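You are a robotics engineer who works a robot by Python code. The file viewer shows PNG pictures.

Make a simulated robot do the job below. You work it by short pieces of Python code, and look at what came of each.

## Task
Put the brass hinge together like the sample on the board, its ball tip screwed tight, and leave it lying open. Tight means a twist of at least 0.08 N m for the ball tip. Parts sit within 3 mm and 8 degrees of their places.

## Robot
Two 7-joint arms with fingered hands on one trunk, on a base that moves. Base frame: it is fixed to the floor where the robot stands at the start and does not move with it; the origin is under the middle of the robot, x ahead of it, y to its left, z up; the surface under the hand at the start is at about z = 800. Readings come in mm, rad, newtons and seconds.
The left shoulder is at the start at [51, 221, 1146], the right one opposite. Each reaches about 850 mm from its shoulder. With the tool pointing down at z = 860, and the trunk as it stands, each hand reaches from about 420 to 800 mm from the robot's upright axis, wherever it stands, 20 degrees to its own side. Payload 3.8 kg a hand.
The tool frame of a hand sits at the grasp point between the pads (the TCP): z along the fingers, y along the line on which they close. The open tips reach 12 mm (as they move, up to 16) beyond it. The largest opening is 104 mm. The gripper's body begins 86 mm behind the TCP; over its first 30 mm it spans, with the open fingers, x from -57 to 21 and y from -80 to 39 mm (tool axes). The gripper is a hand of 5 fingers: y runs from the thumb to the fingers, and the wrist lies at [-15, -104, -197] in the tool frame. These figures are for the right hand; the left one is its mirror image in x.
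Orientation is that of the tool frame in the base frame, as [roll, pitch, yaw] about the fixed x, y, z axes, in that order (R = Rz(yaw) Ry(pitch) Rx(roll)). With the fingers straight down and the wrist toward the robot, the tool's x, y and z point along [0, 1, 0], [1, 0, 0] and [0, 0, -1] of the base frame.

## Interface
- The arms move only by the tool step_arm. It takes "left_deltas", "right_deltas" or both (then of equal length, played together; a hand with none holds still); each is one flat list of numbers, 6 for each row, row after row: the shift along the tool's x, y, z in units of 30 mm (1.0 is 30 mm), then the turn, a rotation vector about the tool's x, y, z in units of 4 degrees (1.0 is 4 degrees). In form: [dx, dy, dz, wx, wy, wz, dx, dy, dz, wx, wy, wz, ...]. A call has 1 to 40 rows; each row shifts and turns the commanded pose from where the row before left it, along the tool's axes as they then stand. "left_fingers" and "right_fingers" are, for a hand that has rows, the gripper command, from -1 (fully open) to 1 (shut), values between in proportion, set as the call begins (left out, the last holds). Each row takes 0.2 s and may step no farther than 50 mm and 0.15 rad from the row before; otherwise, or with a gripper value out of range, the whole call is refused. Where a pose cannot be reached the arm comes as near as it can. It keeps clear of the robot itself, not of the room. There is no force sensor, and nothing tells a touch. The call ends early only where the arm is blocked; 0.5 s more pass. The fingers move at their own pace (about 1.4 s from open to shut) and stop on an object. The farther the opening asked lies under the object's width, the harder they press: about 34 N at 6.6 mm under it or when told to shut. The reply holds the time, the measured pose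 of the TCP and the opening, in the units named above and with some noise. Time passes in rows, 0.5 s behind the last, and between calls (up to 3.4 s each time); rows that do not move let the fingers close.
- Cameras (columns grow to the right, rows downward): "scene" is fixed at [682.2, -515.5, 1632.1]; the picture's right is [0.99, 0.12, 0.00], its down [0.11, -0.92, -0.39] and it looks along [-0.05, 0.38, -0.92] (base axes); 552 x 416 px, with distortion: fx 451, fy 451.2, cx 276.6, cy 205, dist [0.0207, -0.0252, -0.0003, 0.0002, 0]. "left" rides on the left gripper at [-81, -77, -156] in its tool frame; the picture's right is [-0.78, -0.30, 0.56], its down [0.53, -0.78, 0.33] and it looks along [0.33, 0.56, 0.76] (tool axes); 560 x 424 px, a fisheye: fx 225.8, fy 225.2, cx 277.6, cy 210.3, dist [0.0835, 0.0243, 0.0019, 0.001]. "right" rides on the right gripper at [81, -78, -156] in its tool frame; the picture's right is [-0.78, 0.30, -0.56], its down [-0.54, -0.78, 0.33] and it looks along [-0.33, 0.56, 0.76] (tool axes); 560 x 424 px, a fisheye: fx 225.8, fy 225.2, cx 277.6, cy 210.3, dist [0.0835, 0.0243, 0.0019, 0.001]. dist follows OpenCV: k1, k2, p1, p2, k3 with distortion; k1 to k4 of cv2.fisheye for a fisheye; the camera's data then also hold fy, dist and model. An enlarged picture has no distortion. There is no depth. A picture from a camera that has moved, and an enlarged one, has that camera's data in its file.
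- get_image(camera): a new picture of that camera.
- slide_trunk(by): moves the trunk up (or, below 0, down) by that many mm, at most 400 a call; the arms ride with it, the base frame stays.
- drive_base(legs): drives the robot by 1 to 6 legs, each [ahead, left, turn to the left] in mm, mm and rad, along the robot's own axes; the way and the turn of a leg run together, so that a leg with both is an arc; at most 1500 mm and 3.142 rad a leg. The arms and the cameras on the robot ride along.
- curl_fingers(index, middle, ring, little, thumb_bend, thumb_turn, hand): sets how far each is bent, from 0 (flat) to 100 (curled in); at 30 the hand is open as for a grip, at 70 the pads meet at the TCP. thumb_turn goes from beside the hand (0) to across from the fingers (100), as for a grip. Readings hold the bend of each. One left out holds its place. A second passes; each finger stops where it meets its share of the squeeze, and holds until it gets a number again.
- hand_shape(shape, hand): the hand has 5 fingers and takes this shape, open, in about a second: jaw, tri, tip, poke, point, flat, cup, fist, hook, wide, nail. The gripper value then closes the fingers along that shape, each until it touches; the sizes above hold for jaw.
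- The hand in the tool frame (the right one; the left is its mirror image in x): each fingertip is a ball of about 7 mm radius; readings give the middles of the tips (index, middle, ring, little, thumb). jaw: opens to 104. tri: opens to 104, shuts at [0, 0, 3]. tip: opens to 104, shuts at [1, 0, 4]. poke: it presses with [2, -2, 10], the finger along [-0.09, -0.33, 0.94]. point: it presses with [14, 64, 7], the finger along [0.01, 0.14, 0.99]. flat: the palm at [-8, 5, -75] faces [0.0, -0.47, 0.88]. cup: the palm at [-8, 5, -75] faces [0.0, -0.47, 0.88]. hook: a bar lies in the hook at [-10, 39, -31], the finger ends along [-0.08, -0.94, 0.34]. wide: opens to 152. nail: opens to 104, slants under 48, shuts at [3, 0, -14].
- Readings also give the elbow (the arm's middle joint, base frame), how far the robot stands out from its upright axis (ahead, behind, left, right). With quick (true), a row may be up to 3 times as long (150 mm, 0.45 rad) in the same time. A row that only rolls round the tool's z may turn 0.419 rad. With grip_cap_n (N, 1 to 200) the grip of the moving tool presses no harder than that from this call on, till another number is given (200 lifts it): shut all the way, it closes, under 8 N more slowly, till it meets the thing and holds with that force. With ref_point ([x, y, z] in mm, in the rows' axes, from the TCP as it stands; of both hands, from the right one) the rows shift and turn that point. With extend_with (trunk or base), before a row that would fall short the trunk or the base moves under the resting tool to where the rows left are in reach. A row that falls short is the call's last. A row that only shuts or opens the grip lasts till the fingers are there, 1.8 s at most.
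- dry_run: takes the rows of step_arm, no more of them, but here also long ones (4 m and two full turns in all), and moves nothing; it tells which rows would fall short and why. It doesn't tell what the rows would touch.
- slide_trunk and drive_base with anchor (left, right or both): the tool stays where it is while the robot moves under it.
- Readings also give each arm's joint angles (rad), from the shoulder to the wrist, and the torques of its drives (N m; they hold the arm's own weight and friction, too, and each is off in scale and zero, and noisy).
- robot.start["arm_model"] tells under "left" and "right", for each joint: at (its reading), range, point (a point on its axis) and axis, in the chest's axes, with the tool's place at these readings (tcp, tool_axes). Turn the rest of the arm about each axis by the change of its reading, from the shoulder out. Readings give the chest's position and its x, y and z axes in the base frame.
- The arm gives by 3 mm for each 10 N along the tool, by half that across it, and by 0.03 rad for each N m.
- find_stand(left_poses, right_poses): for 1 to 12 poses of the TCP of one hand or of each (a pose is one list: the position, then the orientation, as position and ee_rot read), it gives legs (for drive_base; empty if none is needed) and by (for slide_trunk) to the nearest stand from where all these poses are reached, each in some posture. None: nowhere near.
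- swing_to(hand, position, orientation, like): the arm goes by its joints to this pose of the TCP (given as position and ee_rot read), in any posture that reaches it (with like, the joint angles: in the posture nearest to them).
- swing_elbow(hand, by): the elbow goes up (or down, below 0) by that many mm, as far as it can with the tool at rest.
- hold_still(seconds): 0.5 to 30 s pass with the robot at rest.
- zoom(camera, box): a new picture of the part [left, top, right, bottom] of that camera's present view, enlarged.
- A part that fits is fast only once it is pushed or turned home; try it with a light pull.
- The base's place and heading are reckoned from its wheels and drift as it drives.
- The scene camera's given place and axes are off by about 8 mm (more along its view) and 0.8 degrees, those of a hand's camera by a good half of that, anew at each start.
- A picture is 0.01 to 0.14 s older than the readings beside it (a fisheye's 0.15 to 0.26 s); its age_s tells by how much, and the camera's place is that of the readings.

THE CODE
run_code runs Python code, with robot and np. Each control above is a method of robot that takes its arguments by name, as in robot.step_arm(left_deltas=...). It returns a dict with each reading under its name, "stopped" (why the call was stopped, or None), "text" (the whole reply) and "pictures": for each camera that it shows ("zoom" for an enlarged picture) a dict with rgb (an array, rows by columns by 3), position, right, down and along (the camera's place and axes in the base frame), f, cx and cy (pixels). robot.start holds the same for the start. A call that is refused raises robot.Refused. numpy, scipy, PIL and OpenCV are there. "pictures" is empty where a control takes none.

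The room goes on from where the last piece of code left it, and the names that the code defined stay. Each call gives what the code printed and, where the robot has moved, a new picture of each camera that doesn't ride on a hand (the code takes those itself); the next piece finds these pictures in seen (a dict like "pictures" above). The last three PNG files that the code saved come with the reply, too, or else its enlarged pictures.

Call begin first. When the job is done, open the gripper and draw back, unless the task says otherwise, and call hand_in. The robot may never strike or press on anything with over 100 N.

Request:
begin()

```text
The code runs in /workdir/runs/start0.
clock: 0.0
left_position: [521.5, 78.2, 954.4]
left_ee_rot: [3.142, 0.0, 1.571]
left_width: 104.0
left_shape: jaw
left_bend: [30.0, 30.0, 30.0, 30.0, 30.0, 97.0]
left_fingertips: [[-6.5, 57.6, 3.0], [11.2, 59.3, 4.9], [29.0, 59.5, -0.2], [43.0, 57.2, -18.3], [0.2, -59.0, 2.2]]
left_joint angles: [0.737, 0.119, -0.456, 1.993, 0.089, -1.895, 0.49]
left_joint torques: [16.53, -1.23, 1.72, 6.18, -0.51, 0.71, 0.24]
left_elbow: [234.8, 239.4, 921.8]
right_position: [377.5, -325.5, 954.0]
right_ee_rot: [-3.139, 0.0, 1.572]
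right_width: 103.5
right_shape: jaw
right_bend: [30.0, 30.0, 30.0, 30.0, 30.0, 97.0]
right_fingertips: [[6.1, 58.2, 3.1], [-10.9, 59.3, 4.2], [-28.1, 59.0, 0.2], [-42.8, 57.3, -19.2], [0.3, -59.1, 1.4]]
right_joint angles: [-0.387, 1.042, 0.703, 2.51, 1.031, -1.44, 0.532]
right_joint torques: [3.44, 7.52, 6.06, 1.45, -0.35, 0.62, -0.04]
right_elbow: [3.9, -482.0, 1021.2]
trunk travel left (down, up): [-225.0, 232.0]
robot x, y, heading: [-0.5, -1.5, -0.003]
stands out: [597.0, 360.0, 364.0, 560.0]
chest position: [11.5, 0.7, 1151.8]
chest axes: [[0.9899, 0.0, -0.1415], [0.0, 1.0, 0.0001], [0.1415, -0.0001, 0.9899]]
at 0 s; pictures: scene
```

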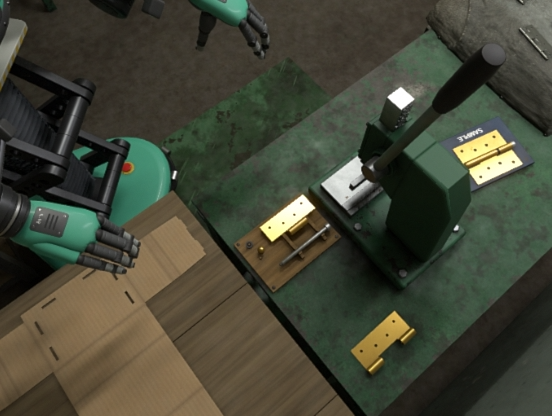

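```python
print(robot.start.keys())
print(robot.start['text'] if 'text' in robot.start else '')
from PIL import Image
def save(p,name):
    Image.fromarray(p['rgb']).save(name)
z=robot.zoom(camera='scene',box=[225,180,355,300]); 
print(z['pictures'].keys()); p=z['pictures']['zoom']; print({k:v for k,v in p.items() if k!='rgb'}, p['rgb'].shape)
save(p,'a.png')
z=robot.zoom(camera='scene',box=[435,110,545,200]); save(z['pictures']['zoom'],'b.png')
z=robot.zoom(camera='scene',box=[335,295,435,385]); save(z['pictures']['zoom'],'c.png')
```

```text
dict_keys(['stopped', 'text', 'clock', 'left_position', 'left_ee_rot', 'left_width', 'left_shape', 'left_bend', 'left_fingertips', 'left_joint angles', 'left_joint torques', 'left_elbow', 'right_position', 'right_ee_rot', 'right_width', 'right_shape', 'right_bend', 'right_fingertips', 'right_joint angles', 'right_joint torques', 'right_elbow', 'trunk travel left (down, up)', 'robot x, y, heading', 'stands out', 'chest position', 'chest axes', 'pictures', 'arm_model'])
clock: 0.0
left_position: [521.5, 78.2, 954.4]
left_ee_rot: [3.142, 0.0, 1.571]
left_width: 104.0
left_shape: jaw
left_bend: [30.0, 30.0, 30.0, 30.0, 30.0, 97.0]
left_fingertips: [[-6.5, 57.6, 3.0], [11.2, 59.3, 4.9], [29.0, 59.5, -0.2], [43.0, 57.2, -18.3], [0.2, -59.0, 2.2]]
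left_joint angles: [0.737, 0.119, -0.456, 1.993, 0.089, -1.895, 0.49]
left_joint torques: [16.53, -1.23, 1.72, 6.18, -0.51, 0.71, 0.24]
left_elbow: [234.8, 239.4, 921.8]
right_position: [377.5, -325.5, 954.0]
right_ee_rot: [-3.139, 0.0, 1.572]
right_width: 103.5
right_shape: jaw
right_bend: [30.0, 30.0, 30.0, 30.0, 30.0, 97.0]
right_fingertips: [[6.1, 58.2, 3.1], [-10.9, 59.3, 4.2], [-28.1, 59.0, 0.2], [-42.8, 57.3, -19.2], [0.3, -59.1, 1.4]]
right_joint angles: [-0.387, 1.042, 0.703, 2.51, 1.031, -1.44, 0.532]
right_joint torques: [3.44, 7.52, 6.06, 1.45, -0.35, 0.62, -0.04]
right_elbow: [3.9, -482.0, 1021.2]
trunk travel left (down, up): [-225.0, 232.0]
robot x, y, heading: [-0.5, -1.5, -0.003]
stands out: [597.0, 360.0, 364.0, 560.0]
chest position: [11.5, 0.7, 1151.8]
chest axes: [[0.9899, 0.0, -0.1415], [0.0, 1.0, 0.0001], [0.1415, -0.0001, 0.9899]]
dict_keys(['zoom'])
{'position': array([ 682.2, -515.5, 1632.1]), 'right': array([0.9931, 0.1173, 0.    ]), 'down': array([ 0.1082, -0.9157, -0.387 ]), 'along': array([-0.0454,  0.3843, -0.9221]), 'f': 1569.8, 'cx': 229.4, 'cy': 86.9, 'age_s': 0.089} (417, 552, 3)
at 0 s; pictures: a.png, b.png, c.png
```

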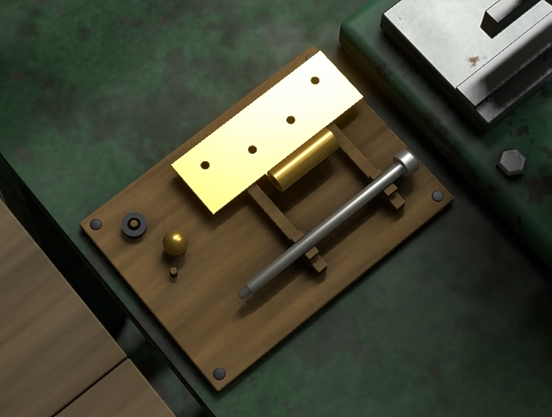

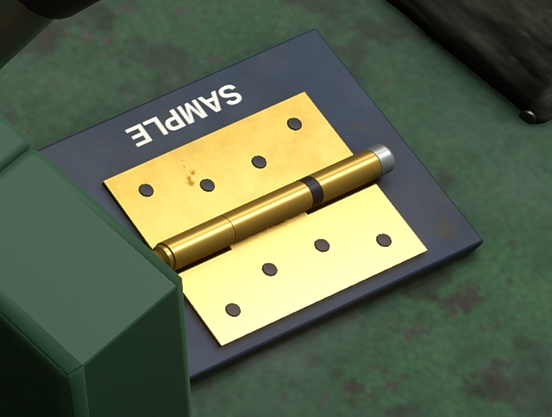

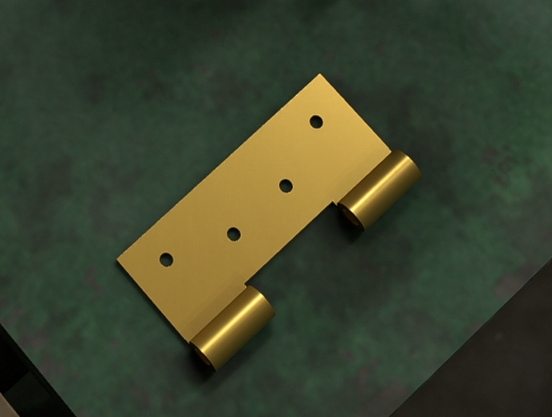

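```python
z=robot.zoom(camera='scene',box=[232,225,292,270]); save(z['pictures']['zoom'],'a.png')
z=robot.zoom(camera='scene',box=[455,130,525,182]); save(z['pictures']['zoom'],'b.png')
l=robot.get_image(camera='left')['pictures']['left']; r=robot.get_image(camera='right')['pictures']['right']
Image.fromarray(np.hstack([l['rgb'],r['rgb']])).save('c.png')
print({k:v for k,v in l.items() if k!='rgb'})
print({k:v for k,v in robot.start['pictures']['scene'].items() if k!='rgb'})
print(robot.start['arm_model'])
```

```text
{'position': array([ 444.4,   -2.1, 1109.7]), 'right': array([-0.2964, -0.7758, -0.5571]), 'down': array([-0.7769,  0.5351, -0.3319]), 'along': array([ 0.5555,  0.3344, -0.7613]), 'f': 225.8, 'cx': 277.6, 'cy': 210.3, 'fy': 225.2, 'dist': array([0.0835, 0.0243, 0.0019, 0.001 ]), 'model': 'fisheye', 'age_s': 0.197}
{'position': array([ 682.2, -515.5, 1632.1]), 'right': array([0.9931, 0.1173, 0.    ]), 'down': array([ 0.1082, -0.9157, -0.387 ]), 'along': array([-0.0454,  0.3843, -0.9221]), 'f': 451.0, 'cx': 276.6, 'cy': 205.0, 'fy': 451.2, 'dist': array([ 0.0207, -0.0252, -0.0003,  0.0002,  0.    ]), 'model': 'radial', 'age_s': 0.089}
{'left': {'at': [0.73723, 0.11798, -0.45518, 1.99386, 0.08831, -1.8956, 0.49044], 'range': [[-1.15192, 2.96706], [-0.40143, 2.56563], [-2.56563, 2.56563], [0.03491, 2.51327], [-2.86234, 2.86234], [-2.00713, 2.00713], [-3.00197, 3.00197]], 'point': [[39.8, 152.2, 0.2], [39.8, 221.2, 0.2], [98.3, 231.5, -64.2], [255.4, 242.7, -197.7], [320.1, 193.7, -124.8], [401.2, 94.1, 57.5], [440.2, 94.1, 18.7]], 'axis': [[0.0, -1.0, 0.0001], [0.7402, 0.0, 0.6724], [-0.6677, -0.1177, 0.7351], [-0.2543, -0.892, -0.3738], [-0.3638, 0.4463, -0.8176], [-0.3323, -0.8822, -0.3337], [-0.7087, 0.0, 0.7055]], 'slides': [False, False, False, False, False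, False, False], 'tcp': [532.5, 79.1, -123.0], 'tool_axes': [[0.0, 1.0, -0.0001], [0.99, 0.0, 0.1414], [0.1414, -0.0001, -0.99]]}, 'right': {'at': [-0.38694, 1.04144, 0.70267, 2.50996, 1.03166, -1.43955, 0.5325], 'range': [[-1.15192, 2.96706], [-0.40143, 2.56563], [-2.56563, 2.56563], [0.03491, 2.51327], [-2.86234, 2.86234], [-2.00713, 2.00713], [-3.00197, 3.00197]], 'point': [[39.7, -152.0, 0.2], [39.7, -221.0, 0.3], [23.1, -296.6, -40.7], [11.2, -482.7, -129.5], [102.8, -452.7, -78.4], [257.9, -340.3, 35.8], [296.8, -340.3, -3.0]], 'axis': [[0.0, -1.0, 0.0001], [-0.9261, 0.0, 0.3772], [-0.1905, -0.8632, -0.4676], [-0.35, -0.3853, 0.8539], [0.6953, 0.504, 0.5124], [0.359, -0.8612, 0.3598], [0.7083, 0.0003, -0.7059]], 'slides': [False, False, False, False, False, False, False], 'tcp': [389.0, -325.2, -144.7], 'tool_axes': [[-0.0008, 1.0, -0.0004], [0.99, 0.0008, 0.1408], [0.1408, -0.0002, -0.99]]}}
at 0 s; pictures: a.png, b.png, c.png
```

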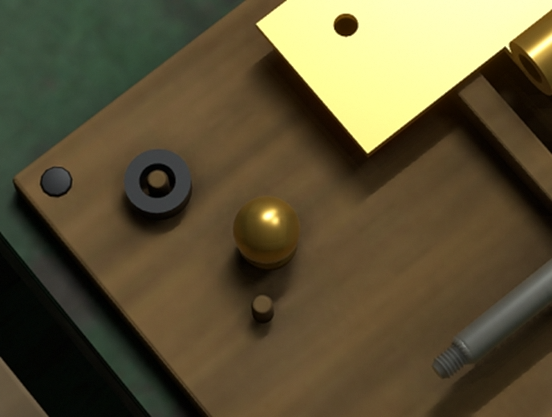

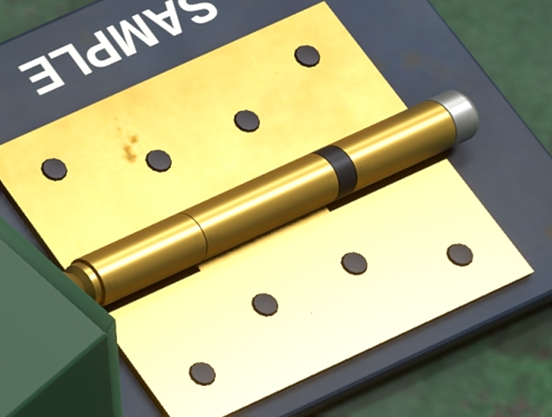

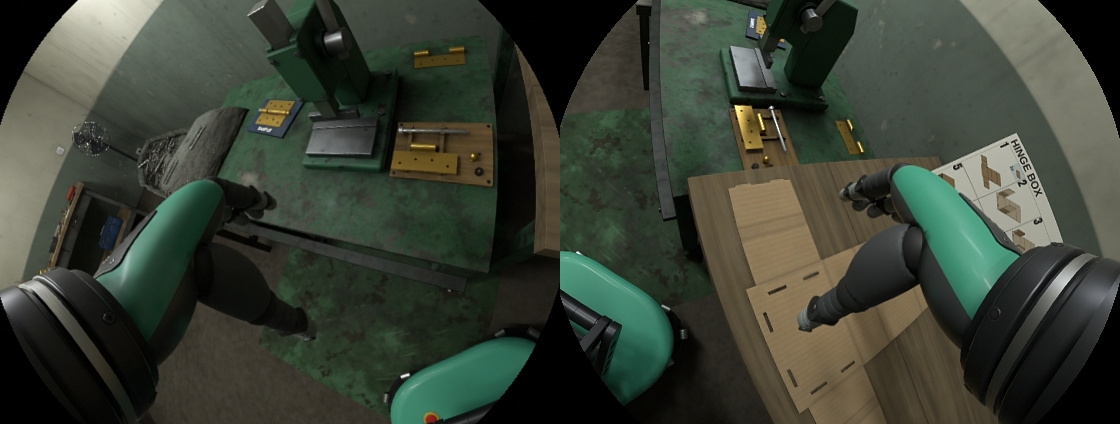

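```python
import cv2
from scipy.spatial.transform import Rotation as Rot
np.set_printoptions(precision=2,suppress=True,linewidth=150)
def ray(p,u,v):
    f=p['f']; fy=p.get('fy',f)
    if p.get('model')=='fisheye':
        K=np.array([[f,0,p['cx']],[0,fy,p['cy']],[0,0,1.]])
        x,y=(u-p['cx'])/f,(v-p['cy'])/fy
        td=np.hypot(x,y); k=p['dist']; t=td
        for _ in range(30):
            g=t*(1+k[0]*t**2+k[1]*t**4+k[2]*t**6+k[3]*t**8)-td
            dg=1+3*k[0]*t**2+5*k[1]*t**4+7*k[2]*t**6+9*k[3]*t**8
            t-=g/dg
        s=np.sin(t)/max(td,1e-9); d=np.array([x*s,y*s,np.cos(t)])
    elif p.get('model')=='radial':
        K=np.array([[f,0,p['cx']],[0,fy,p['cy']],[0,0,1.]])
        x,y=cv2.undistortPoints(np.array([[[u,v]]],float),K,np.array(p['dist']))[0,0]
        d=np.array([x,y,1.])
    else:
        d=np.array([(u-p['cx'])/f,(v-p['cy'])/fy,1.])
    w=d[0]*np.array(p['right'])+d[1]*np.array(p['down'])+d[2]*np.array(p['along'])
    return np.array(p['position'],float),w/np.linalg.norm(w)
def onz(p,u,v,z):
    o,d=ray(p,u,v); return o+d*(z-o[2])/d[2]
def proj(p,X):
    X=np.array(X,float)-p['position']
    c=np.array([X@p['right'],X@p['down'],X@p['along']])
    f=p['f']; fy=p.get('fy',f)
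    if p.get('model')=='fisheye':
        r=np.hypot(c[0],c[1]); t=np.arctan2(r,c[2]); k=p['dist']
        td=t*(1+k[0]*t**2+k[1]*t**4+k[2]*t**6+k[3]*t**8)
        return np.array([p['cx']+f*td*c[0]/r,p['cy']+fy*td*c[1]/r])
    x,y=c[0]/c[2],c[1]/c[2]
    if p.get('model')=='radial':
        k=p['dist']; r2=x*x+y*y; s=1+k[0]*r2+k[1]*r2*r2
        x,y=x*s+2*k[2]*x*y+k[3]*(r2+2*x*x),y*s+k[2]*(r2+2*y*y)+2*k[3]*x*y
    return np.array([p['cx']+f*x,p['cy']+fy*y])
def tri(obs):
    A=np.zeros((3,3));b=np.zeros(3);rs=[]
    for p,u,v in obs:
        o,d=ray(p,u,v);M=np.eye(3)-np.outer(d,d);A+=M;b+=M@o;rs.append((o,M))
    X=np.linalg.solve(A,b)
    return X,[round(float(np.linalg.norm(M@(X-o))),2) for o,M in rs]
def zoom(cam,box,name=None):
    p=robot.zoom(camera=cam,box=[int(round(b)) for b in box])['pictures']['zoom']
    if name: save(p,name)
    return p
def img(cam,name=None):
    p=robot.get_image(camera=cam)['pictures'][cam]
    if name: save(p,name)
    return p
S0=robot.start['pictures']['scene']
Zs_tray=zoom('scene',[225,180,355,300])
Zl_tray=zoom('left',[380,105,505,200],'a.png')
Zr_tray=zoom('right',[150,90,260,180],'b.png')
Zl_s=zoom('left',[235,85,315,145],'c.png')
```

```text
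at 0 s; pictures: a.png, b.png, c.png
```

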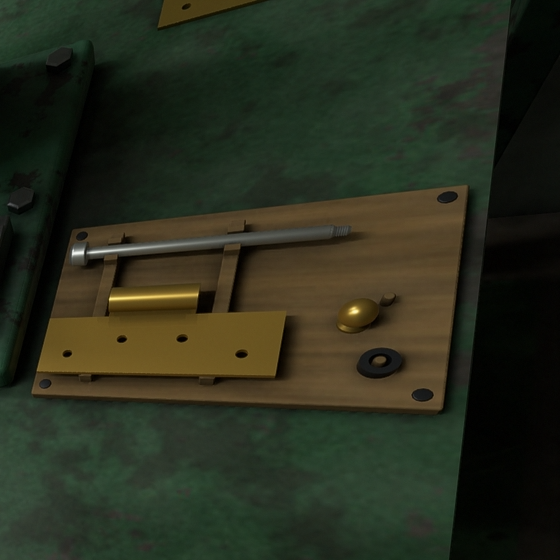

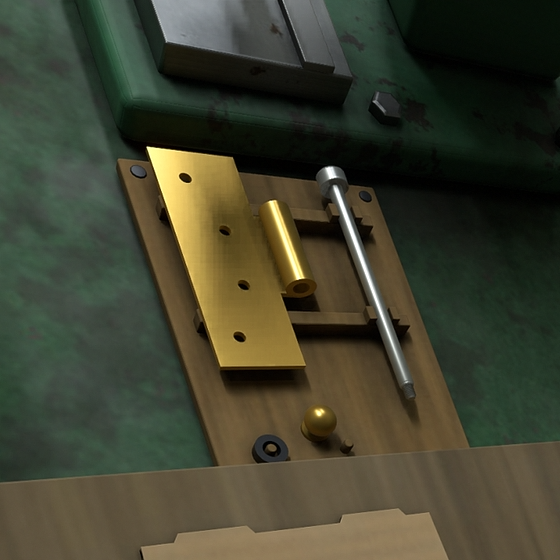

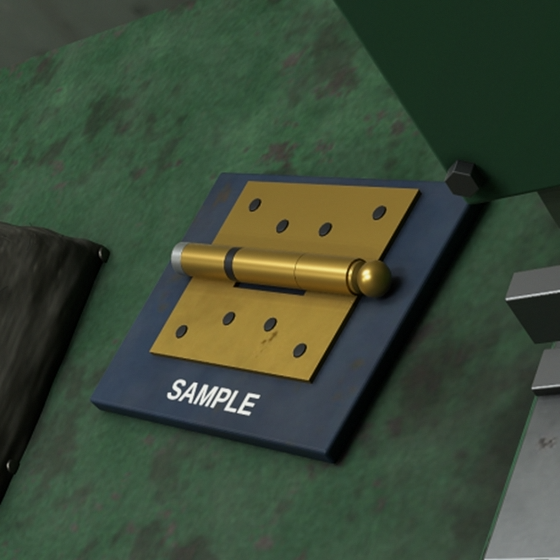

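```python
for p in (Zl_tray,Zr_tray,Zl_s): print({k:v for k,v in p.items() if k!='rgb'})
pts={'screwA(near,press)':[(Zl_tray,45,384),(Zr_tray,138,172)],
'screwB(far,press)':[(Zs_tray,437,196),(Zl_tray,82,236),(Zr_tray,365,197)],
'screwC(near,right)':[(Zs_tray,96,224),(Zl_tray,422,395)],
'screwD':[(Zs_tray,219,373),(Zl_tray,447,197)],
'hole1':[(Zs_tray,315,80),(Zl_tray,67,353),(Zr_tray,185,178)],
'hole2':[(Zs_tray,290.5,120),(Zl_tray,121.5,339),(Zr_tray,224.5,231)],
'hole3':[(Zs_tray,252,149.5),(Zl_tray,182,338.5),(Zr_tray,244,285)],
'hole4':[(Zs_tray,205,165),(Zl_tray,241.5,353.5),(Zr_tray,239.5,336.5)],
'ball':[(Zs_tray,175,243),(Zl_tray,358,313),(Zr_tray,319,421)],
'washer':[(Zs_tray,134,224),(Zl_tray,380,360),(Zr_tray,271,447)],
'pinhead':[(Zs_tray,406,161),(Zl_tray,79,254),(Zr_tray,331,180)],
'pintip':[(Zs_tray,241,294),(Zl_tray,350,230),(Zr_tray,411,399)],
}
for k,o in pts.items(): print(k,*tri(o))
```

```text
{'position': array([ 444.4,   -2.1, 1109.7]), 'right': array([-0.3 , -0.78, -0.56]), 'down': array([-0.78,  0.54, -0.33]), 'along': array([ 0.56,  0.33, -0.76]), 'f': 599.8, 'cx': -286.8, 'cy': 490.8, 'age_s': 0.197}
{'position': array([ 297.3, -243. , 1108.5]), 'right': array([ 0.3 , -0.78,  0.56]), 'down': array([-0.78, -0.53, -0.33]), 'along': array([ 0.55, -0.33, -0.76]), 'f': 960.3, 'cx': 635.1, 'cy': 645.1, 'age_s': 0.217}
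{'position': array([ 444.4,   -2.1, 1109.7]), 'right': array([-0.3 , -0.78, -0.56]), 'down': array([-0.78,  0.54, -0.33]), 'along': array([ 0.56,  0.33, -0.76]), 'f': 1449.2, 'cx': 298.1, 'cy': 934.7, 'age_s': 0.197}
screwA(near,press) [670.48 -83.73 683.48] [2.59, 2.59]
screwB(far,press) [ 774.71 -171.03  666.55] [3.5, 5.88, 5.92]
screwC(near,right) [ 556.16 -218.8   662.56] [4.4, 4.4]
screwD [ 647.49 -305.96  663.78] [3.69, 3.69]
hole1 [ 687.54 -104.68  680.24] [4.02, 5.93, 5.73]
hole2 [ 674.46 -134.44  680.02] [4.12, 5.96, 5.85]
hole3 [ 651.75 -158.02  680.84] [4.22, 6.21, 5.84]
hole4 [ 622.69 -172.28  681.42] [4.43, 6.25, 5.78]
ball [ 610.19 -225.37  678.34] [4.44, 6.23, 5.83]
washer [ 582.14 -214.62  675.21] [4.79, 6.54, 6.05]
pinhead [ 751.59 -155.    681.85] [3.69, 5.97, 5.99]
pintip [ 655.43 -255.72  682.3 ] [3.93, 6.41, 5.0]
at 0 s; pictures: none, as the robot has not moved
```

```python
import time,datetime
Z1=zoom('scene',[300,20,530,300],'a.png')
Z2=zoom('left',[200,0,420,200],'b.png')
Z3=zoom('left',[200,180,520,400],'c.png')
for n,(u,v,z) in {'bench FR':(197,195,660),'bench FL':(432,28,660),'bench BR':(352,416,660),'bench B':(552,243,660),'wood FL':(177,190,800),'wood F':(0,305,800),'wood L':(340,410,800),
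 'A':(383,341,663),'sample':(487,157,670)}.items(): print(n,onz(S0,u,v,z))
```

```text
bench FR [ 444.92 -107.01  660.  ]
bench FL [1001.3   470.81  660.  ]
bench BR [ 832.5 -535.8  660. ]
bench B [1259.98 -129.83  660.  ]
wood FL [ 436.83 -159.67  800.  ]
wood F [ 163.33 -424.37  800.  ]
wood L [ 790.43 -526.16  800.  ]
A [ 888.29 -388.11  663.  ]
sample [1124.11   69.57  670.  ]
at 0 s; pictures: a.png, b.png, c.png
```

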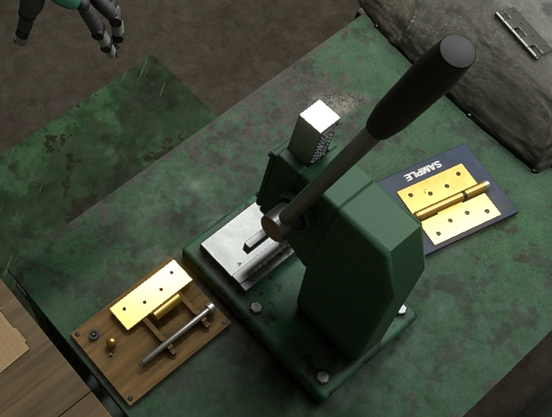

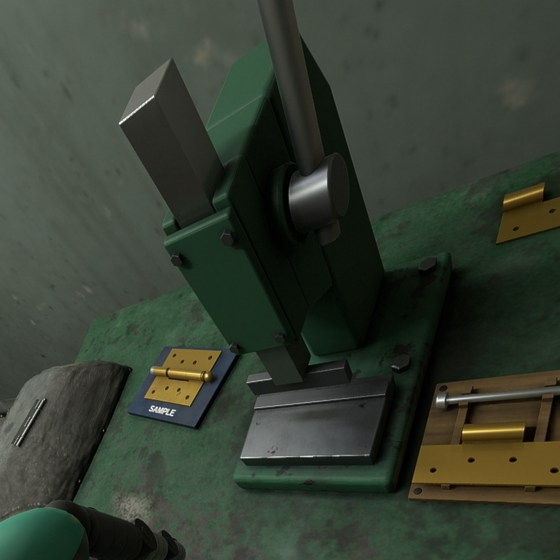

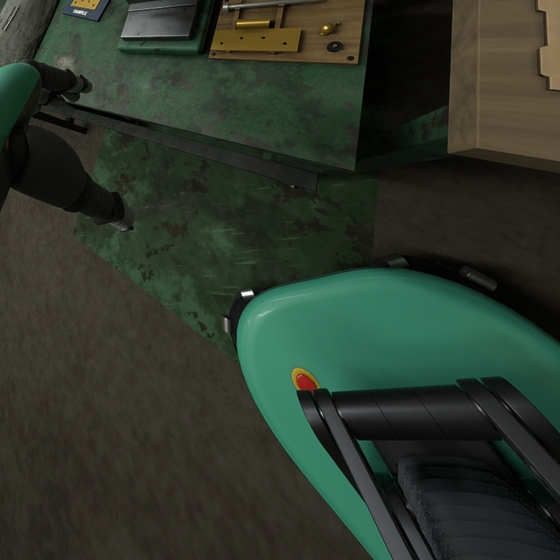

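```python
def projN(p,X):
    X=np.asarray(X,float)-p['position']
    c=np.stack([X@p['right'],X@p['down'],X@p['along']],-1)
    f=p['f']; fy=p.get('fy',f)
    if p.get('model')=='fisheye':
        r=np.hypot(c[...,0],c[...,1])+1e-9; t=np.arctan2(r,c[...,2]); k=p['dist']
        td=t*(1+k[0]*t**2+k[1]*t**4+k[2]*t**6+k[3]*t**8)
        return np.stack([p['cx']+f*td*c[...,0]/r,p['cy']+fy*td*c[...,1]/r],-1)
    x,y=c[...,0]/c[...,2],c[...,1]/c[...,2]
    if p.get('model')=='radial':
        k=p['dist']; r2=x*x+y*y; s=1+k[0]*r2+k[1]*r2*r2
        x,y=x*s+2*k[2]*x*y+k[3]*(r2+2*x*x),y*s+k[2]*(r2+2*y*y)+2*k[3]*x*y
    return np.stack([p['cx']+f*x,p['cy']+fy*y],-1)
TH=np.radians(-43.9); O=np.array([445.,-107,0])
def setB(th,o):
    global RB,O,TH
    TH=th;O=np.array(o,float);RB=Rot.from_euler('z',th).as_matrix()
setB(TH,O)
def W(b): return np.asarray(b,float)@RB.T+O
def B(w): return (np.asarray(w,float)-O)@RB
def topview(p,a0,a1,l0,l1,z,s=1.0,grid=100,name=None):
    aa=np.arange(a1,a0,-1/s); ll=np.arange(l1,l0,-1/s)
    A,L=np.meshgrid(aa,ll,indexing='ij')
    uv=projN(p,W(np.stack([A,L,np.full_like(A,z)],-1))).astype(np.float32)
    im=cv2.remap(p['rgb'],uv[...,0],uv[...,1],cv2.INTER_CUBIC)
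    im=np.ascontiguousarray(im)
    if grid:
        ov=im.copy()
        for a in np.arange(np.ceil(a0/grid)*grid,a1,grid):
            y=int(round((a1-a)*s)); cv2.line(ov,(0,y),(im.shape[1],y),(255,255,255),1); cv2.putText(im,str(int(a)),(2,y-2),0,0.4,(255,255,0),1); cv2.putText(ov,str(int(a)),(2,y-2),0,0.4,(255,255,0),1)
        for l in np.arange(np.ceil(l0/grid)*grid,l1,grid):
            x=int(round((l1-l)*s)); cv2.line(ov,(x,0),(x,im.shape[0]),(255,255,255),1); cv2.putText(im,str(int(l)),(x+2,12),0,0.4,(255,255,0),1); cv2.putText(ov,str(int(l)),(x+2,12),0,0.4,(255,255,0),1)
        im=cv2.addWeighted(im,0.75,ov,0.25,0)
    if name: Image.fromarray(im).save(name)
    return im
topview(S0,-300,700,-300,900,660,0.8,name='a.png')
topview(l,-500,700,-400,900,660,0.7,name='b.png')
topview(r,-500,700,-400,900,660,0.7,name='c.png')
print(B([0,0,0]))
```

```text
[-394.84 -231.46    0.  ]
at 0 s; pictures: a.png, b.png, c.png
```

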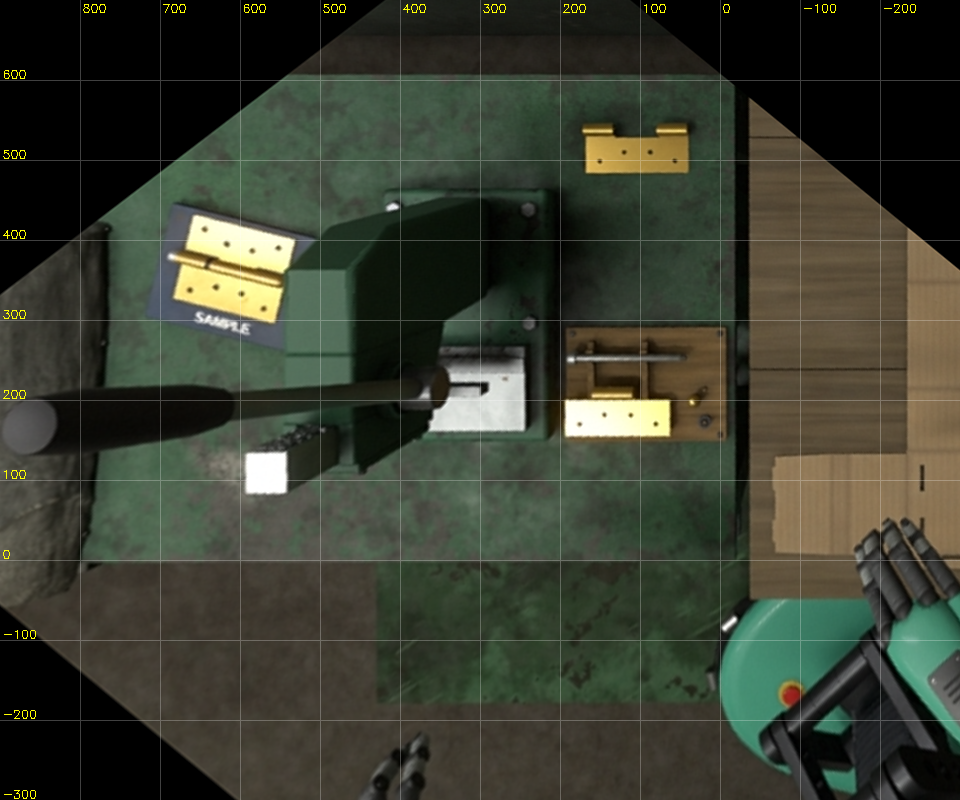

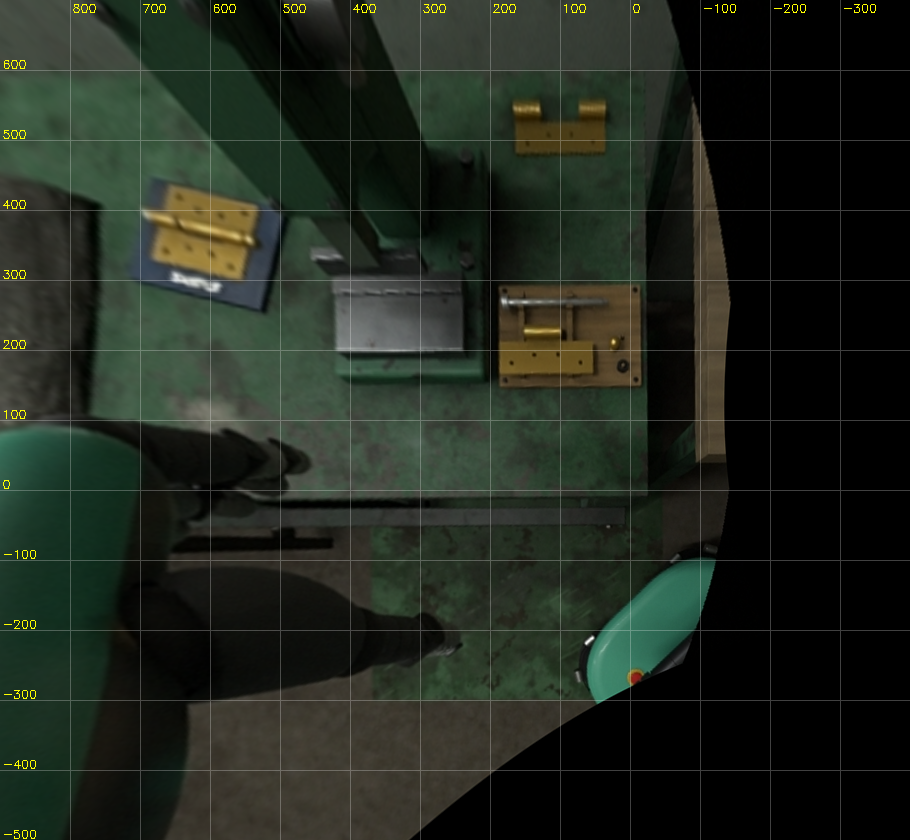

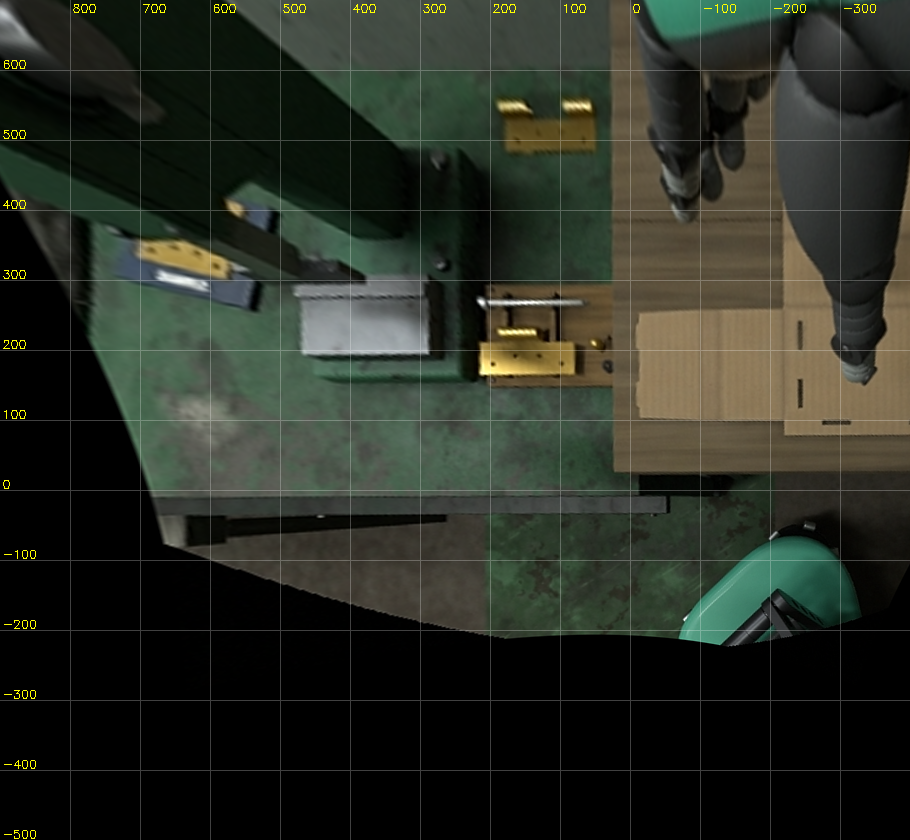

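```python
Z4=zoom('right',[150,0,330,120],'a.png')
for n,o in {'hub':[(Z1,272,226),(Z2,335,186)],'ramtop':[(Z1,320,114),(Z2,150,88)],'bolt1':[(Z1,256,308),(Z2,401,361)],'bolt2':[(Z1,323,377),(Z2,428,264)],
 'anvil FR':[(Z1,201,245),(Z2,374,455)],'head FR':[(Z1,272,153),(Z2,228,207)]}.items():
    X,e=tri(o); print(n,B(X),e)
for z in (1100,1200,1300): print(B(onz(Z1,455,50,z)))
print(B(onz(Z1,420,250,950)),B(onz(Z1,420,250,1000)))
```

```text
hub [274.7  228.96 908.19] [1.94, 1.94]
ramtop [ 239.81  303.89 1025.14] [3.26, 3.26]
bolt1 [303.51 224.38 689.47] [2.44, 2.44]
bolt2 [440.25 225.31 689.87] [3.22, 3.22]
anvil FR [177.21 223.92 699.06] [4.55, 4.55]
head FR [216.83 273.51 955.97] [0.57, 0.57]
[ 295.7   412.69 1100.  ]
[ 325.48  310.72 1200.  ]
[ 355.27  208.76 1300.  ]
[410.97 317.04 950.  ] [ 414.14  284.28 1000.  ]
at 0 s; pictures: a.png
```

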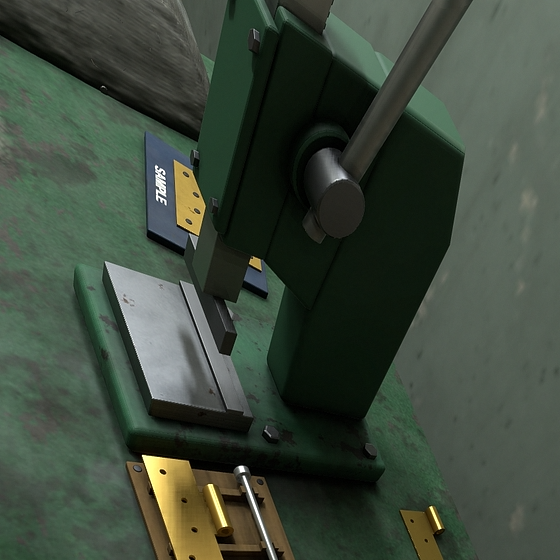

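```python
t=W([-480,200,0]); print(t)
R_=robot.drive_base(legs=[[float(t[0]),float(t[1]),0],[0,0,float(TH)+0.003]])
print(R_['text'])
l=img('left'); r=img('right')
Image.fromarray(np.hstack([l['rgb'],r['rgb']])).save('c.png')
```

```text
[237.82 369.94   0.  ]
clock: 4.5
left_position: [665.9, 57.9, 954.1]
left_ee_rot: [3.141, -0.002, 0.803]
left_width: 104.0
left_shape: jaw
left_bend: [30.0, 30.0, 30.0, 30.0, 30.0, 97.0]
left_fingertips: [[-6.5, 57.6, 3.0], [11.2, 59.3, 4.9], [29.0, 59.5, -0.2], [43.0, 57.2, -18.3], [0.2, -59.0, 2.2]]
left_joint angles: [0.738, 0.117, -0.456, 1.993, 0.087, -1.895, 0.49]
left_joint torques: [16.14, -0.77, 1.61, 6.43, -0.57, 0.77, 0.21]
left_elbow: [573.9, 374.5, 919.3]
right_position: [279.5, -130.7, 953.5]
right_ee_rot: [-3.141, -0.001, 0.804]
right_width: 103.5
right_shape: jaw
right_bend: [30.0, 30.0, 30.0, 30.0, 30.0, 97.0]
right_fingertips: [[6.1, 58.2, 3.1], [-10.9, 59.3, 4.2], [-28.1, 59.0, 0.2], [-42.8, 57.3, -19.2], [0.3, -59.1, 1.4]]
right_joint angles: [-0.387, 1.038, 0.703, 2.51, 1.031, -1.44, 0.531]
right_joint torques: [3.54, 8.06, 5.96, 1.43, -0.29, 0.63, -0.04]
right_elbow: [-95.6, 14.3, 1022.0]
trunk travel left (down, up): [-225.0, 232.0]
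robot x, y, heading: [236.9, 365.0, -0.765]
stands out: [597.0, 390.0, 337.0, 561.0]
chest position: [244.1, 356.9, 1151.5]
chest axes: [[0.7127, -0.6871, -0.1413], [0.6941, 0.7198, 0.0006], [0.1013, -0.0985, 0.99]]
at 4 s; pictures: scene, c.png
```

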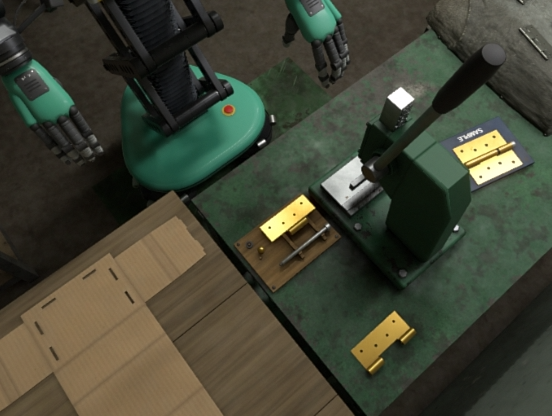

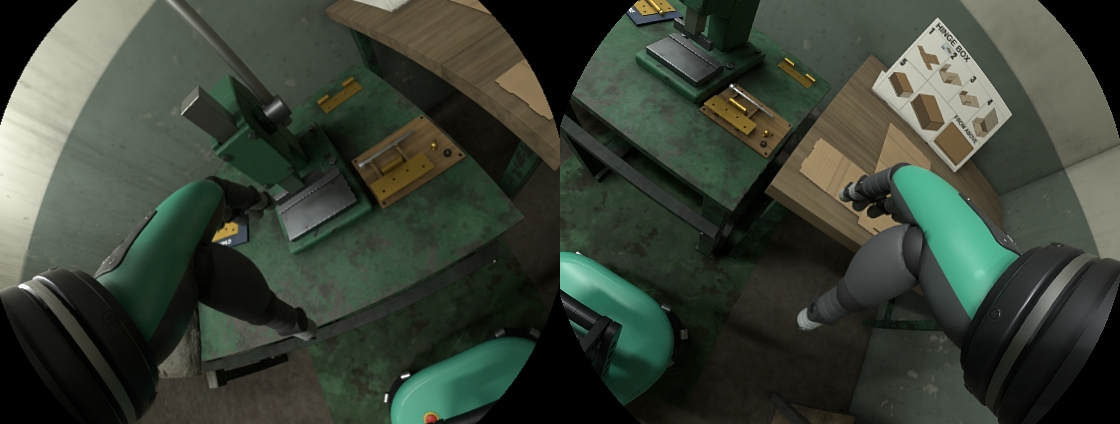

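```python
ST={'r':R_}
CMD={}
def rd(): return ST['r']
def mpose(h,r=None):
    r=r or rd()
    return B(r[h+'_position']), RB.T@Rot.from_euler('xyz',r[h+'_ee_rot']).as_matrix()
def sync(h=None):
    for k in ([h] if h else ['left','right']): CMD[k]=mpose(k)
sync()
R0=np.array([[0,1,0],[1,0,0],[0,0,-1.]])
def Rz(d): return Rot.from_euler('z',d,degrees=True).as_matrix()
def Ra(d): return Rot.from_euler('x',d,degrees=True).as_matrix()
def Rl(d): return Rot.from_euler('y',d,degrees=True).as_matrix()
def mkrows(p0,Ra_,wps,step=25,ang=7,n=None):
    rows=[];p=np.array(p0,float);R=Ra_.copy()
    for (p1,R1) in wps:
        p1=np.array(p1,float); R1=R if R1 is None else R1
        rv=Rot.from_matrix(R.T@R1).as_rotvec()
        k=n or max(1,int(np.ceil(np.linalg.norm(p1-p)/step-1e-6)),int(np.ceil(np.degrees(np.linalg.norm(rv))/ang-1e-6)))
        dp=(p1-p)/k
        for i in range(k):
            rows.append(np.r_[R.T@dp/30,np.degrees(rv/k)/4]); R=R@Rot.from_rotvec(rv/k).as_matrix()
        p=p1;R=R1.copy()
    return rows,p,R
def applyrows(p,R,rows):
    p=p.copy();R=R.copy()
    for q in rows:
        p=p+R@(q[:3]*30); R=R@Rot.from_rotvec(np.radians(q[3:]*4)).as_matrix()
    return p,R
def rep(h):
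    p,R=mpose(h); pc,Rc=CMD[h]; r=rd()
    print(h,'pos',p,'err',p-pc,'rot err deg',np.degrees(Rot.from_matrix(R@Rc.T).as_rotvec()),'w',r[h+'_width'],'elbow',B(r[h+'_elbow']).round(0),'q',np.array(r[h+'_joint angles']))
def path(h,wps,step=25,ang=7,fingers=None,pad=0,quiet=False,**kw):
    rows,p,R=mkrows(*CMD[h],wps,step,ang)
    rows+= [np.zeros(6)]*pad
    for i in range(0,len(rows),40):
        ch=rows[i:i+40]
        a={h+'_deltas':[float(x) for x in np.concatenate(ch)]}
        if fingers is not None and i==0: a[h+'_fingers']=float(fingers)
        r=robot.step_arm(**a,**kw); ST['r']=r
        if r['stopped']:
            print('STOPPED',r['stopped']); print(r['text'][:600]); sync(h); rep(h); return False
        CMD[h]=applyrows(*CMD[h],ch)
    if not quiet: rep(h)
    return True
def move(h,p=None,R=None,**kw):
    return path(h,[(CMD[h][0] if p is None else p,R)],**kw)
def rel(h,d,**kw): return move(h,CMD[h][0]+np.array(d,float),None,**kw)
def dry(h,wps):
    rows,p,R=mkrows(*CMD[h],wps,48,8.4)
    if len(rows)>40: rows,p,R=mkrows(*CMD[h],wps,100,20)
    r=robot.dry_run(**{h+'_deltas':[float(x) for x in np.concatenate(rows)]}); print(len(rows),'rows:',r['text'])
def wpose(p,R): return [float(x) for x in np.r_[W(p),Rot.from_matrix(RB@R).as_euler('xyz')]]
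def stand(L=None,Rr=None):
    a={}
    if L: a['left_poses']=[wpose(*x) for x in L]
    if Rr: a['right_poses']=[wpose(*x) for x in Rr]
    r=robot.find_stand(**a); print(r['text']); return r
def base():
    x,y,h=rd()['robot x, y, heading']; return B([x,y,0])[:2],np.degrees(h-TH)
rep('left');rep('right');print(base())
stand(None,[([540,140,668],R0),([540,140,760],R0)])
stand(None,[([80,300,668],R0),([200,130,700],R0)])
stand([([540,140,668],R0)],None)
dry('right',[([50,100,950],R0),([300,100,850],R0),([540,130,700],R0)])
```

```text
left pos [ 44.83 271.99 954.1 ] err [0. 0. 0.] rot err deg [0. 0. 0.] w 104.0 elbow [-241.  436.  919.] q [ 0.74  0.12 -0.46  1.99  0.09 -1.9   0.49]
right pos [-102.82 -131.84  953.5 ] err [0. 0. 0.] rot err deg [0. 0. 0.] w 103.5 elbow [-474. -287. 1022.] q [-0.39  1.04  0.7   2.51  1.03 -1.44  0.53]
(array([-477.23,  195.8 ]), np.float64(0.0687286724920205))
legs: [[225.0, 75.0, 0.0], [0.0, 0.0, 0.262]]
by: -200.0
legs: [[75.0, 0.0, 0.0]]
by: -100.0
legs: [[150.0, 0.0, 0.0], [0.0, 0.0, -1.047]]
by: -200.0
18 rows: right hand would fall short: row 12, 13, 14, 15, 16, 17, 18 (row 12: the arm is stretched; short by 19.0 mm and 0.0 rad; no clear posture reaches the last pose from here; it does with the base 300.0 mm ahead and 0.0 to the left and the trunk moved by -150.0; with extend_with the robot looks for a place from which the rows are in reach)
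right fingertips at the last pose, as now bent (base frame): [[972.0, -423.0, 697.0], [961.0, -436.0, 696.0], [949.0, -448.0, 700.0], [937.0, -458.0, 719.0], [883.0, -346.0, 698.0]]
at 4 s; pictures: scene
```

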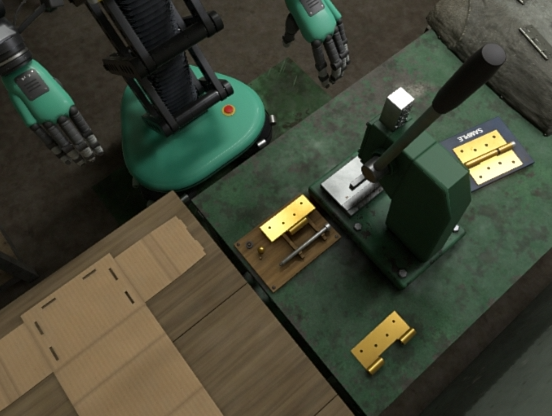

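```python
move('left',[10,470,980],R0)
move('right',[10,80,980],R0)
ST['r']=robot.slide_trunk(by=-120); print(rd()['text']); sync(); rep('left'); rep('right'); print(B(rd()['chest position']))
l=img('left'); r=img('right')
Image.fromarray(np.hstack([l['rgb'],r['rgb']])).save('c.png')
```

```text
left pos [  9.29 472.89 979.9 ] err [-0.71  2.89 -0.1 ] rot err deg [-0.17 -0.15 -0.03] w 104.0 elbow [-295.  556.  925.] q [ 0.56  0.49  0.04  2.18  0.52 -1.9   0.26]
right pos [ 11.29  79.7  978.5 ] err [ 1.29 -0.3  -1.5 ] rot err deg [-0.06  0.15 -0.03] w 103.5 elbow [-244. -199. 1296.] q [-0.65  2.43  0.84  2.15  1.27 -0.99  1.49]
clock: 11.3
left_position: [777.2, 227.1, 861.7]
left_ee_rot: [3.136, -0.002, 0.805]
left_width: 104.0
left_shape: jaw
left_bend: [30.0, 30.0, 30.0, 30.0, 30.0, 97.0]
left_fingertips: [[-6.5, 57.6, 3.0], [11.2, 59.3, 4.9], [29.0, 59.5, -0.2], [43.0, 57.2, -18.3], [0.2, -59.0, 2.2]]
left_joint angles: [0.681, 0.607, 0.105, 2.356, 0.672, -1.976, 0.382]
left_joint torques: [12.2, 5.54, 1.7, 3.64, -0.54, 0.83, 0.07]
left_elbow: [659.1, 496.6, 792.8]
right_position: [508.0, -54.0, 861.3]
right_ee_rot: [3.136, 0.0, 0.805]
right_width: 103.5
right_shape: jaw
right_bend: [30.0, 30.0, 30.0, 30.0, 30.0, 97.0]
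right_fingertips: [[6.1, 58.2, 3.1], [-10.9, 59.3, 4.2], [-28.1, 59.0, 0.2], [-42.8, 57.3, -19.2], [0.3, -59.1, 1.4]]
right_joint angles: [-0.243, 2.44, 0.749, 2.325, 1.36, -0.96, 1.578]
right_joint torques: [8.83, 2.4, 5.5, -3.9, -0.59, 0.05, -0.09]
right_elbow: [137.3, -92.1, 1195.2]
trunk travel left (down, up): [-105.0, 352.0]
robot x, y, heading: [236.9, 365.0, -0.765]
stands out: [564.0, 390.0, 465.0, 463.0]
chest position: [280.9, 321.5, 1019.5]
chest axes: [[0.6829, -0.6585, -0.3161], [0.6941, 0.7198, 0.0], [0.2275, -0.2194, 0.9487]]
left pos [  7.7  471.08 861.7 ] err [0. 0. 0.] rot err deg [0. 0. 0.] w 104.0 elbow [-264.  583.  793.] q [ 0.68  0.61  0.1   2.36  0.67 -1.98  0.38]
right pos [  8.64  81.87 861.3 ] err [0. 0. 0.] rot err deg [0. 0. 0.] w 103.5 elbow [-232. -203. 1195.] q [-0.24  2.44  0.75  2.33  1.36 -0.96  1.58]
[-415.37  194.97 1019.5 ]
at 11 s; pictures: scene, c.png
```

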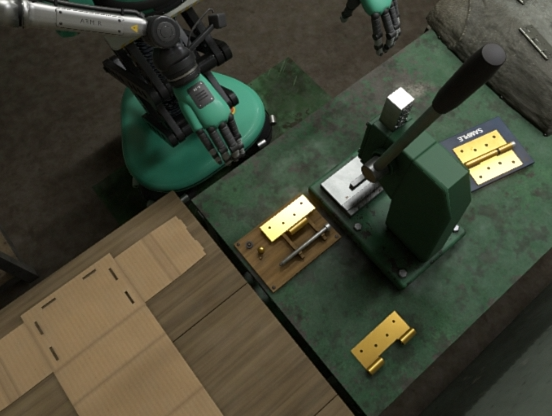

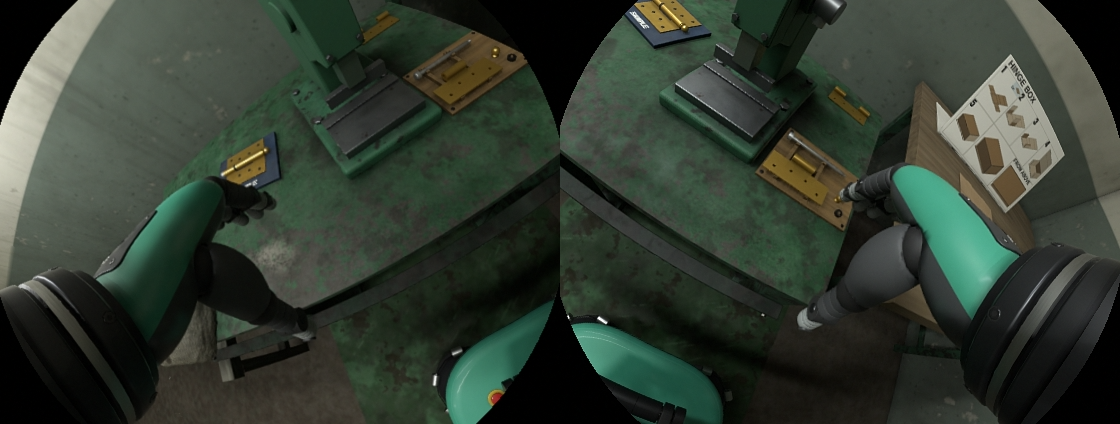

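```python
t0=time.time()
q=robot.get_image(camera='right'); print(q.keys(), q['text'], time.time()-t0)
P=[];T=[]
for i in range(8):
    r_=robot.hold_still(seconds=0.5); ST['r']=r_
    P.append(np.r_[r_['right_position'],r_['right_ee_rot'],r_['left_position'],r_['left_ee_rot']]);T.append(np.r_[r_['right_joint torques'],r_['left_joint torques']])
print(np.array2string(np.array(P),precision=3)); print(np.array(T))
for i in range(4):
    t0=time.time();p=zoom('right',[190,120,300,230]); print(np.array2string(np.r_[p['position'],p['along']],precision=4),time.time()-t0,p['rgb'].shape,p['f'])
save(p,'a.png')
```

```text
dict_keys(['stopped', 'text', 'taken', 'pictures']) taken 0.722832202911377
[[508.7   -54.9   860.7     3.139  -0.003   0.805 778.4   226.6   859.7     3.138   0.      0.805]
 [508.8   -55.    860.3     3.139  -0.003   0.805 778.5   226.5   859.4     3.139   0.001   0.805]
 [508.8   -55.    860.2     3.139  -0.003   0.805 778.5   226.4   859.2     3.139   0.001   0.805]
 [509.4   -55.6   858.8     3.139  -0.003   0.805 777.9   227.2   859.3     3.139   0.001   0.805]
 [509.5   -55.6   858.7     3.139  -0.003   0.805 777.9   227.2   859.3     3.139   0.001   0.805]
 [509.5   -55.6   858.7     3.139  -0.003   0.805 777.9   227.2   859.2     3.139   0.001   0.805]
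 [509.5   -55.7   858.6     3.139  -0.003   0.805 777.9   227.2   859.2     3.139   0.001   0.805]
 [509.5   -55.7   858.6     3.139  -0.003   0.805 777.9   227.2   859.2     3.139   0.001   0.805]]
[[ 8.6   2.63  5.84 -3.81 -0.61 -0.03 -0.05 12.16  5.31  2.35  3.91 -0.42  0.86  0.14]
 [ 8.8   2.26  6.06 -3.76 -0.63 -0.04 -0.03 12.02  5.77  2.27  4.29 -0.42  0.77  0.15]
 [ 9.01  2.44  5.66 -3.81 -0.62 -0.02 -0.04 12.15  5.61  1.83  4.15 -0.4   0.73  0.18]
 [ 8.93  2.2   5.69 -3.55 -0.56 -0.03 -0.08 12.19  6.44  1.81  4.24 -0.37  0.84  0.11]
 [ 9.12  2.04  5.88 -3.54 -0.59 -0.01 -0.03 12.16  5.77  2.04  4.06 -0.35  0.79  0.17]
 [ 9.18  2.24  5.84 -3.75 -0.57 -0.05  0.01 12.43  6.44  2.45  3.62 -0.39  0.81  0.11]
 [ 8.97  2.3   5.87 -3.76 -0.63 -0.02 -0.06 12.73  6.07  2.49  4.2  -0.37  0.77  0.15]
 [ 8.97  2.26  5.82 -3.57 -0.63 -0.03 -0.07 12.21  5.75  1.75  3.73 -0.41  0.82  0.19]]
[ 509.7      56.9    1016.1       0.1706   -0.6268   -0.7602] 1.173720359802246 (560, 560, 3) 1066.6
[ 509.7      56.9    1016.1       0.1706   -0.6268   -0.7602] 0.42720818519592285 (560, 560, 3) 1066.6
[ 509.7      56.9    1016.1       0.1706   -0.6268   -0.7602] 0.3944113254547119 (560, 560, 3) 1066.6
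[ 509.7      56.9    1016.1       0.1706   -0.6268   -0.7602] 0.4816246032714844 (560, 560, 3) 1066.6
at 15 s; pictures: scene, a.png
```

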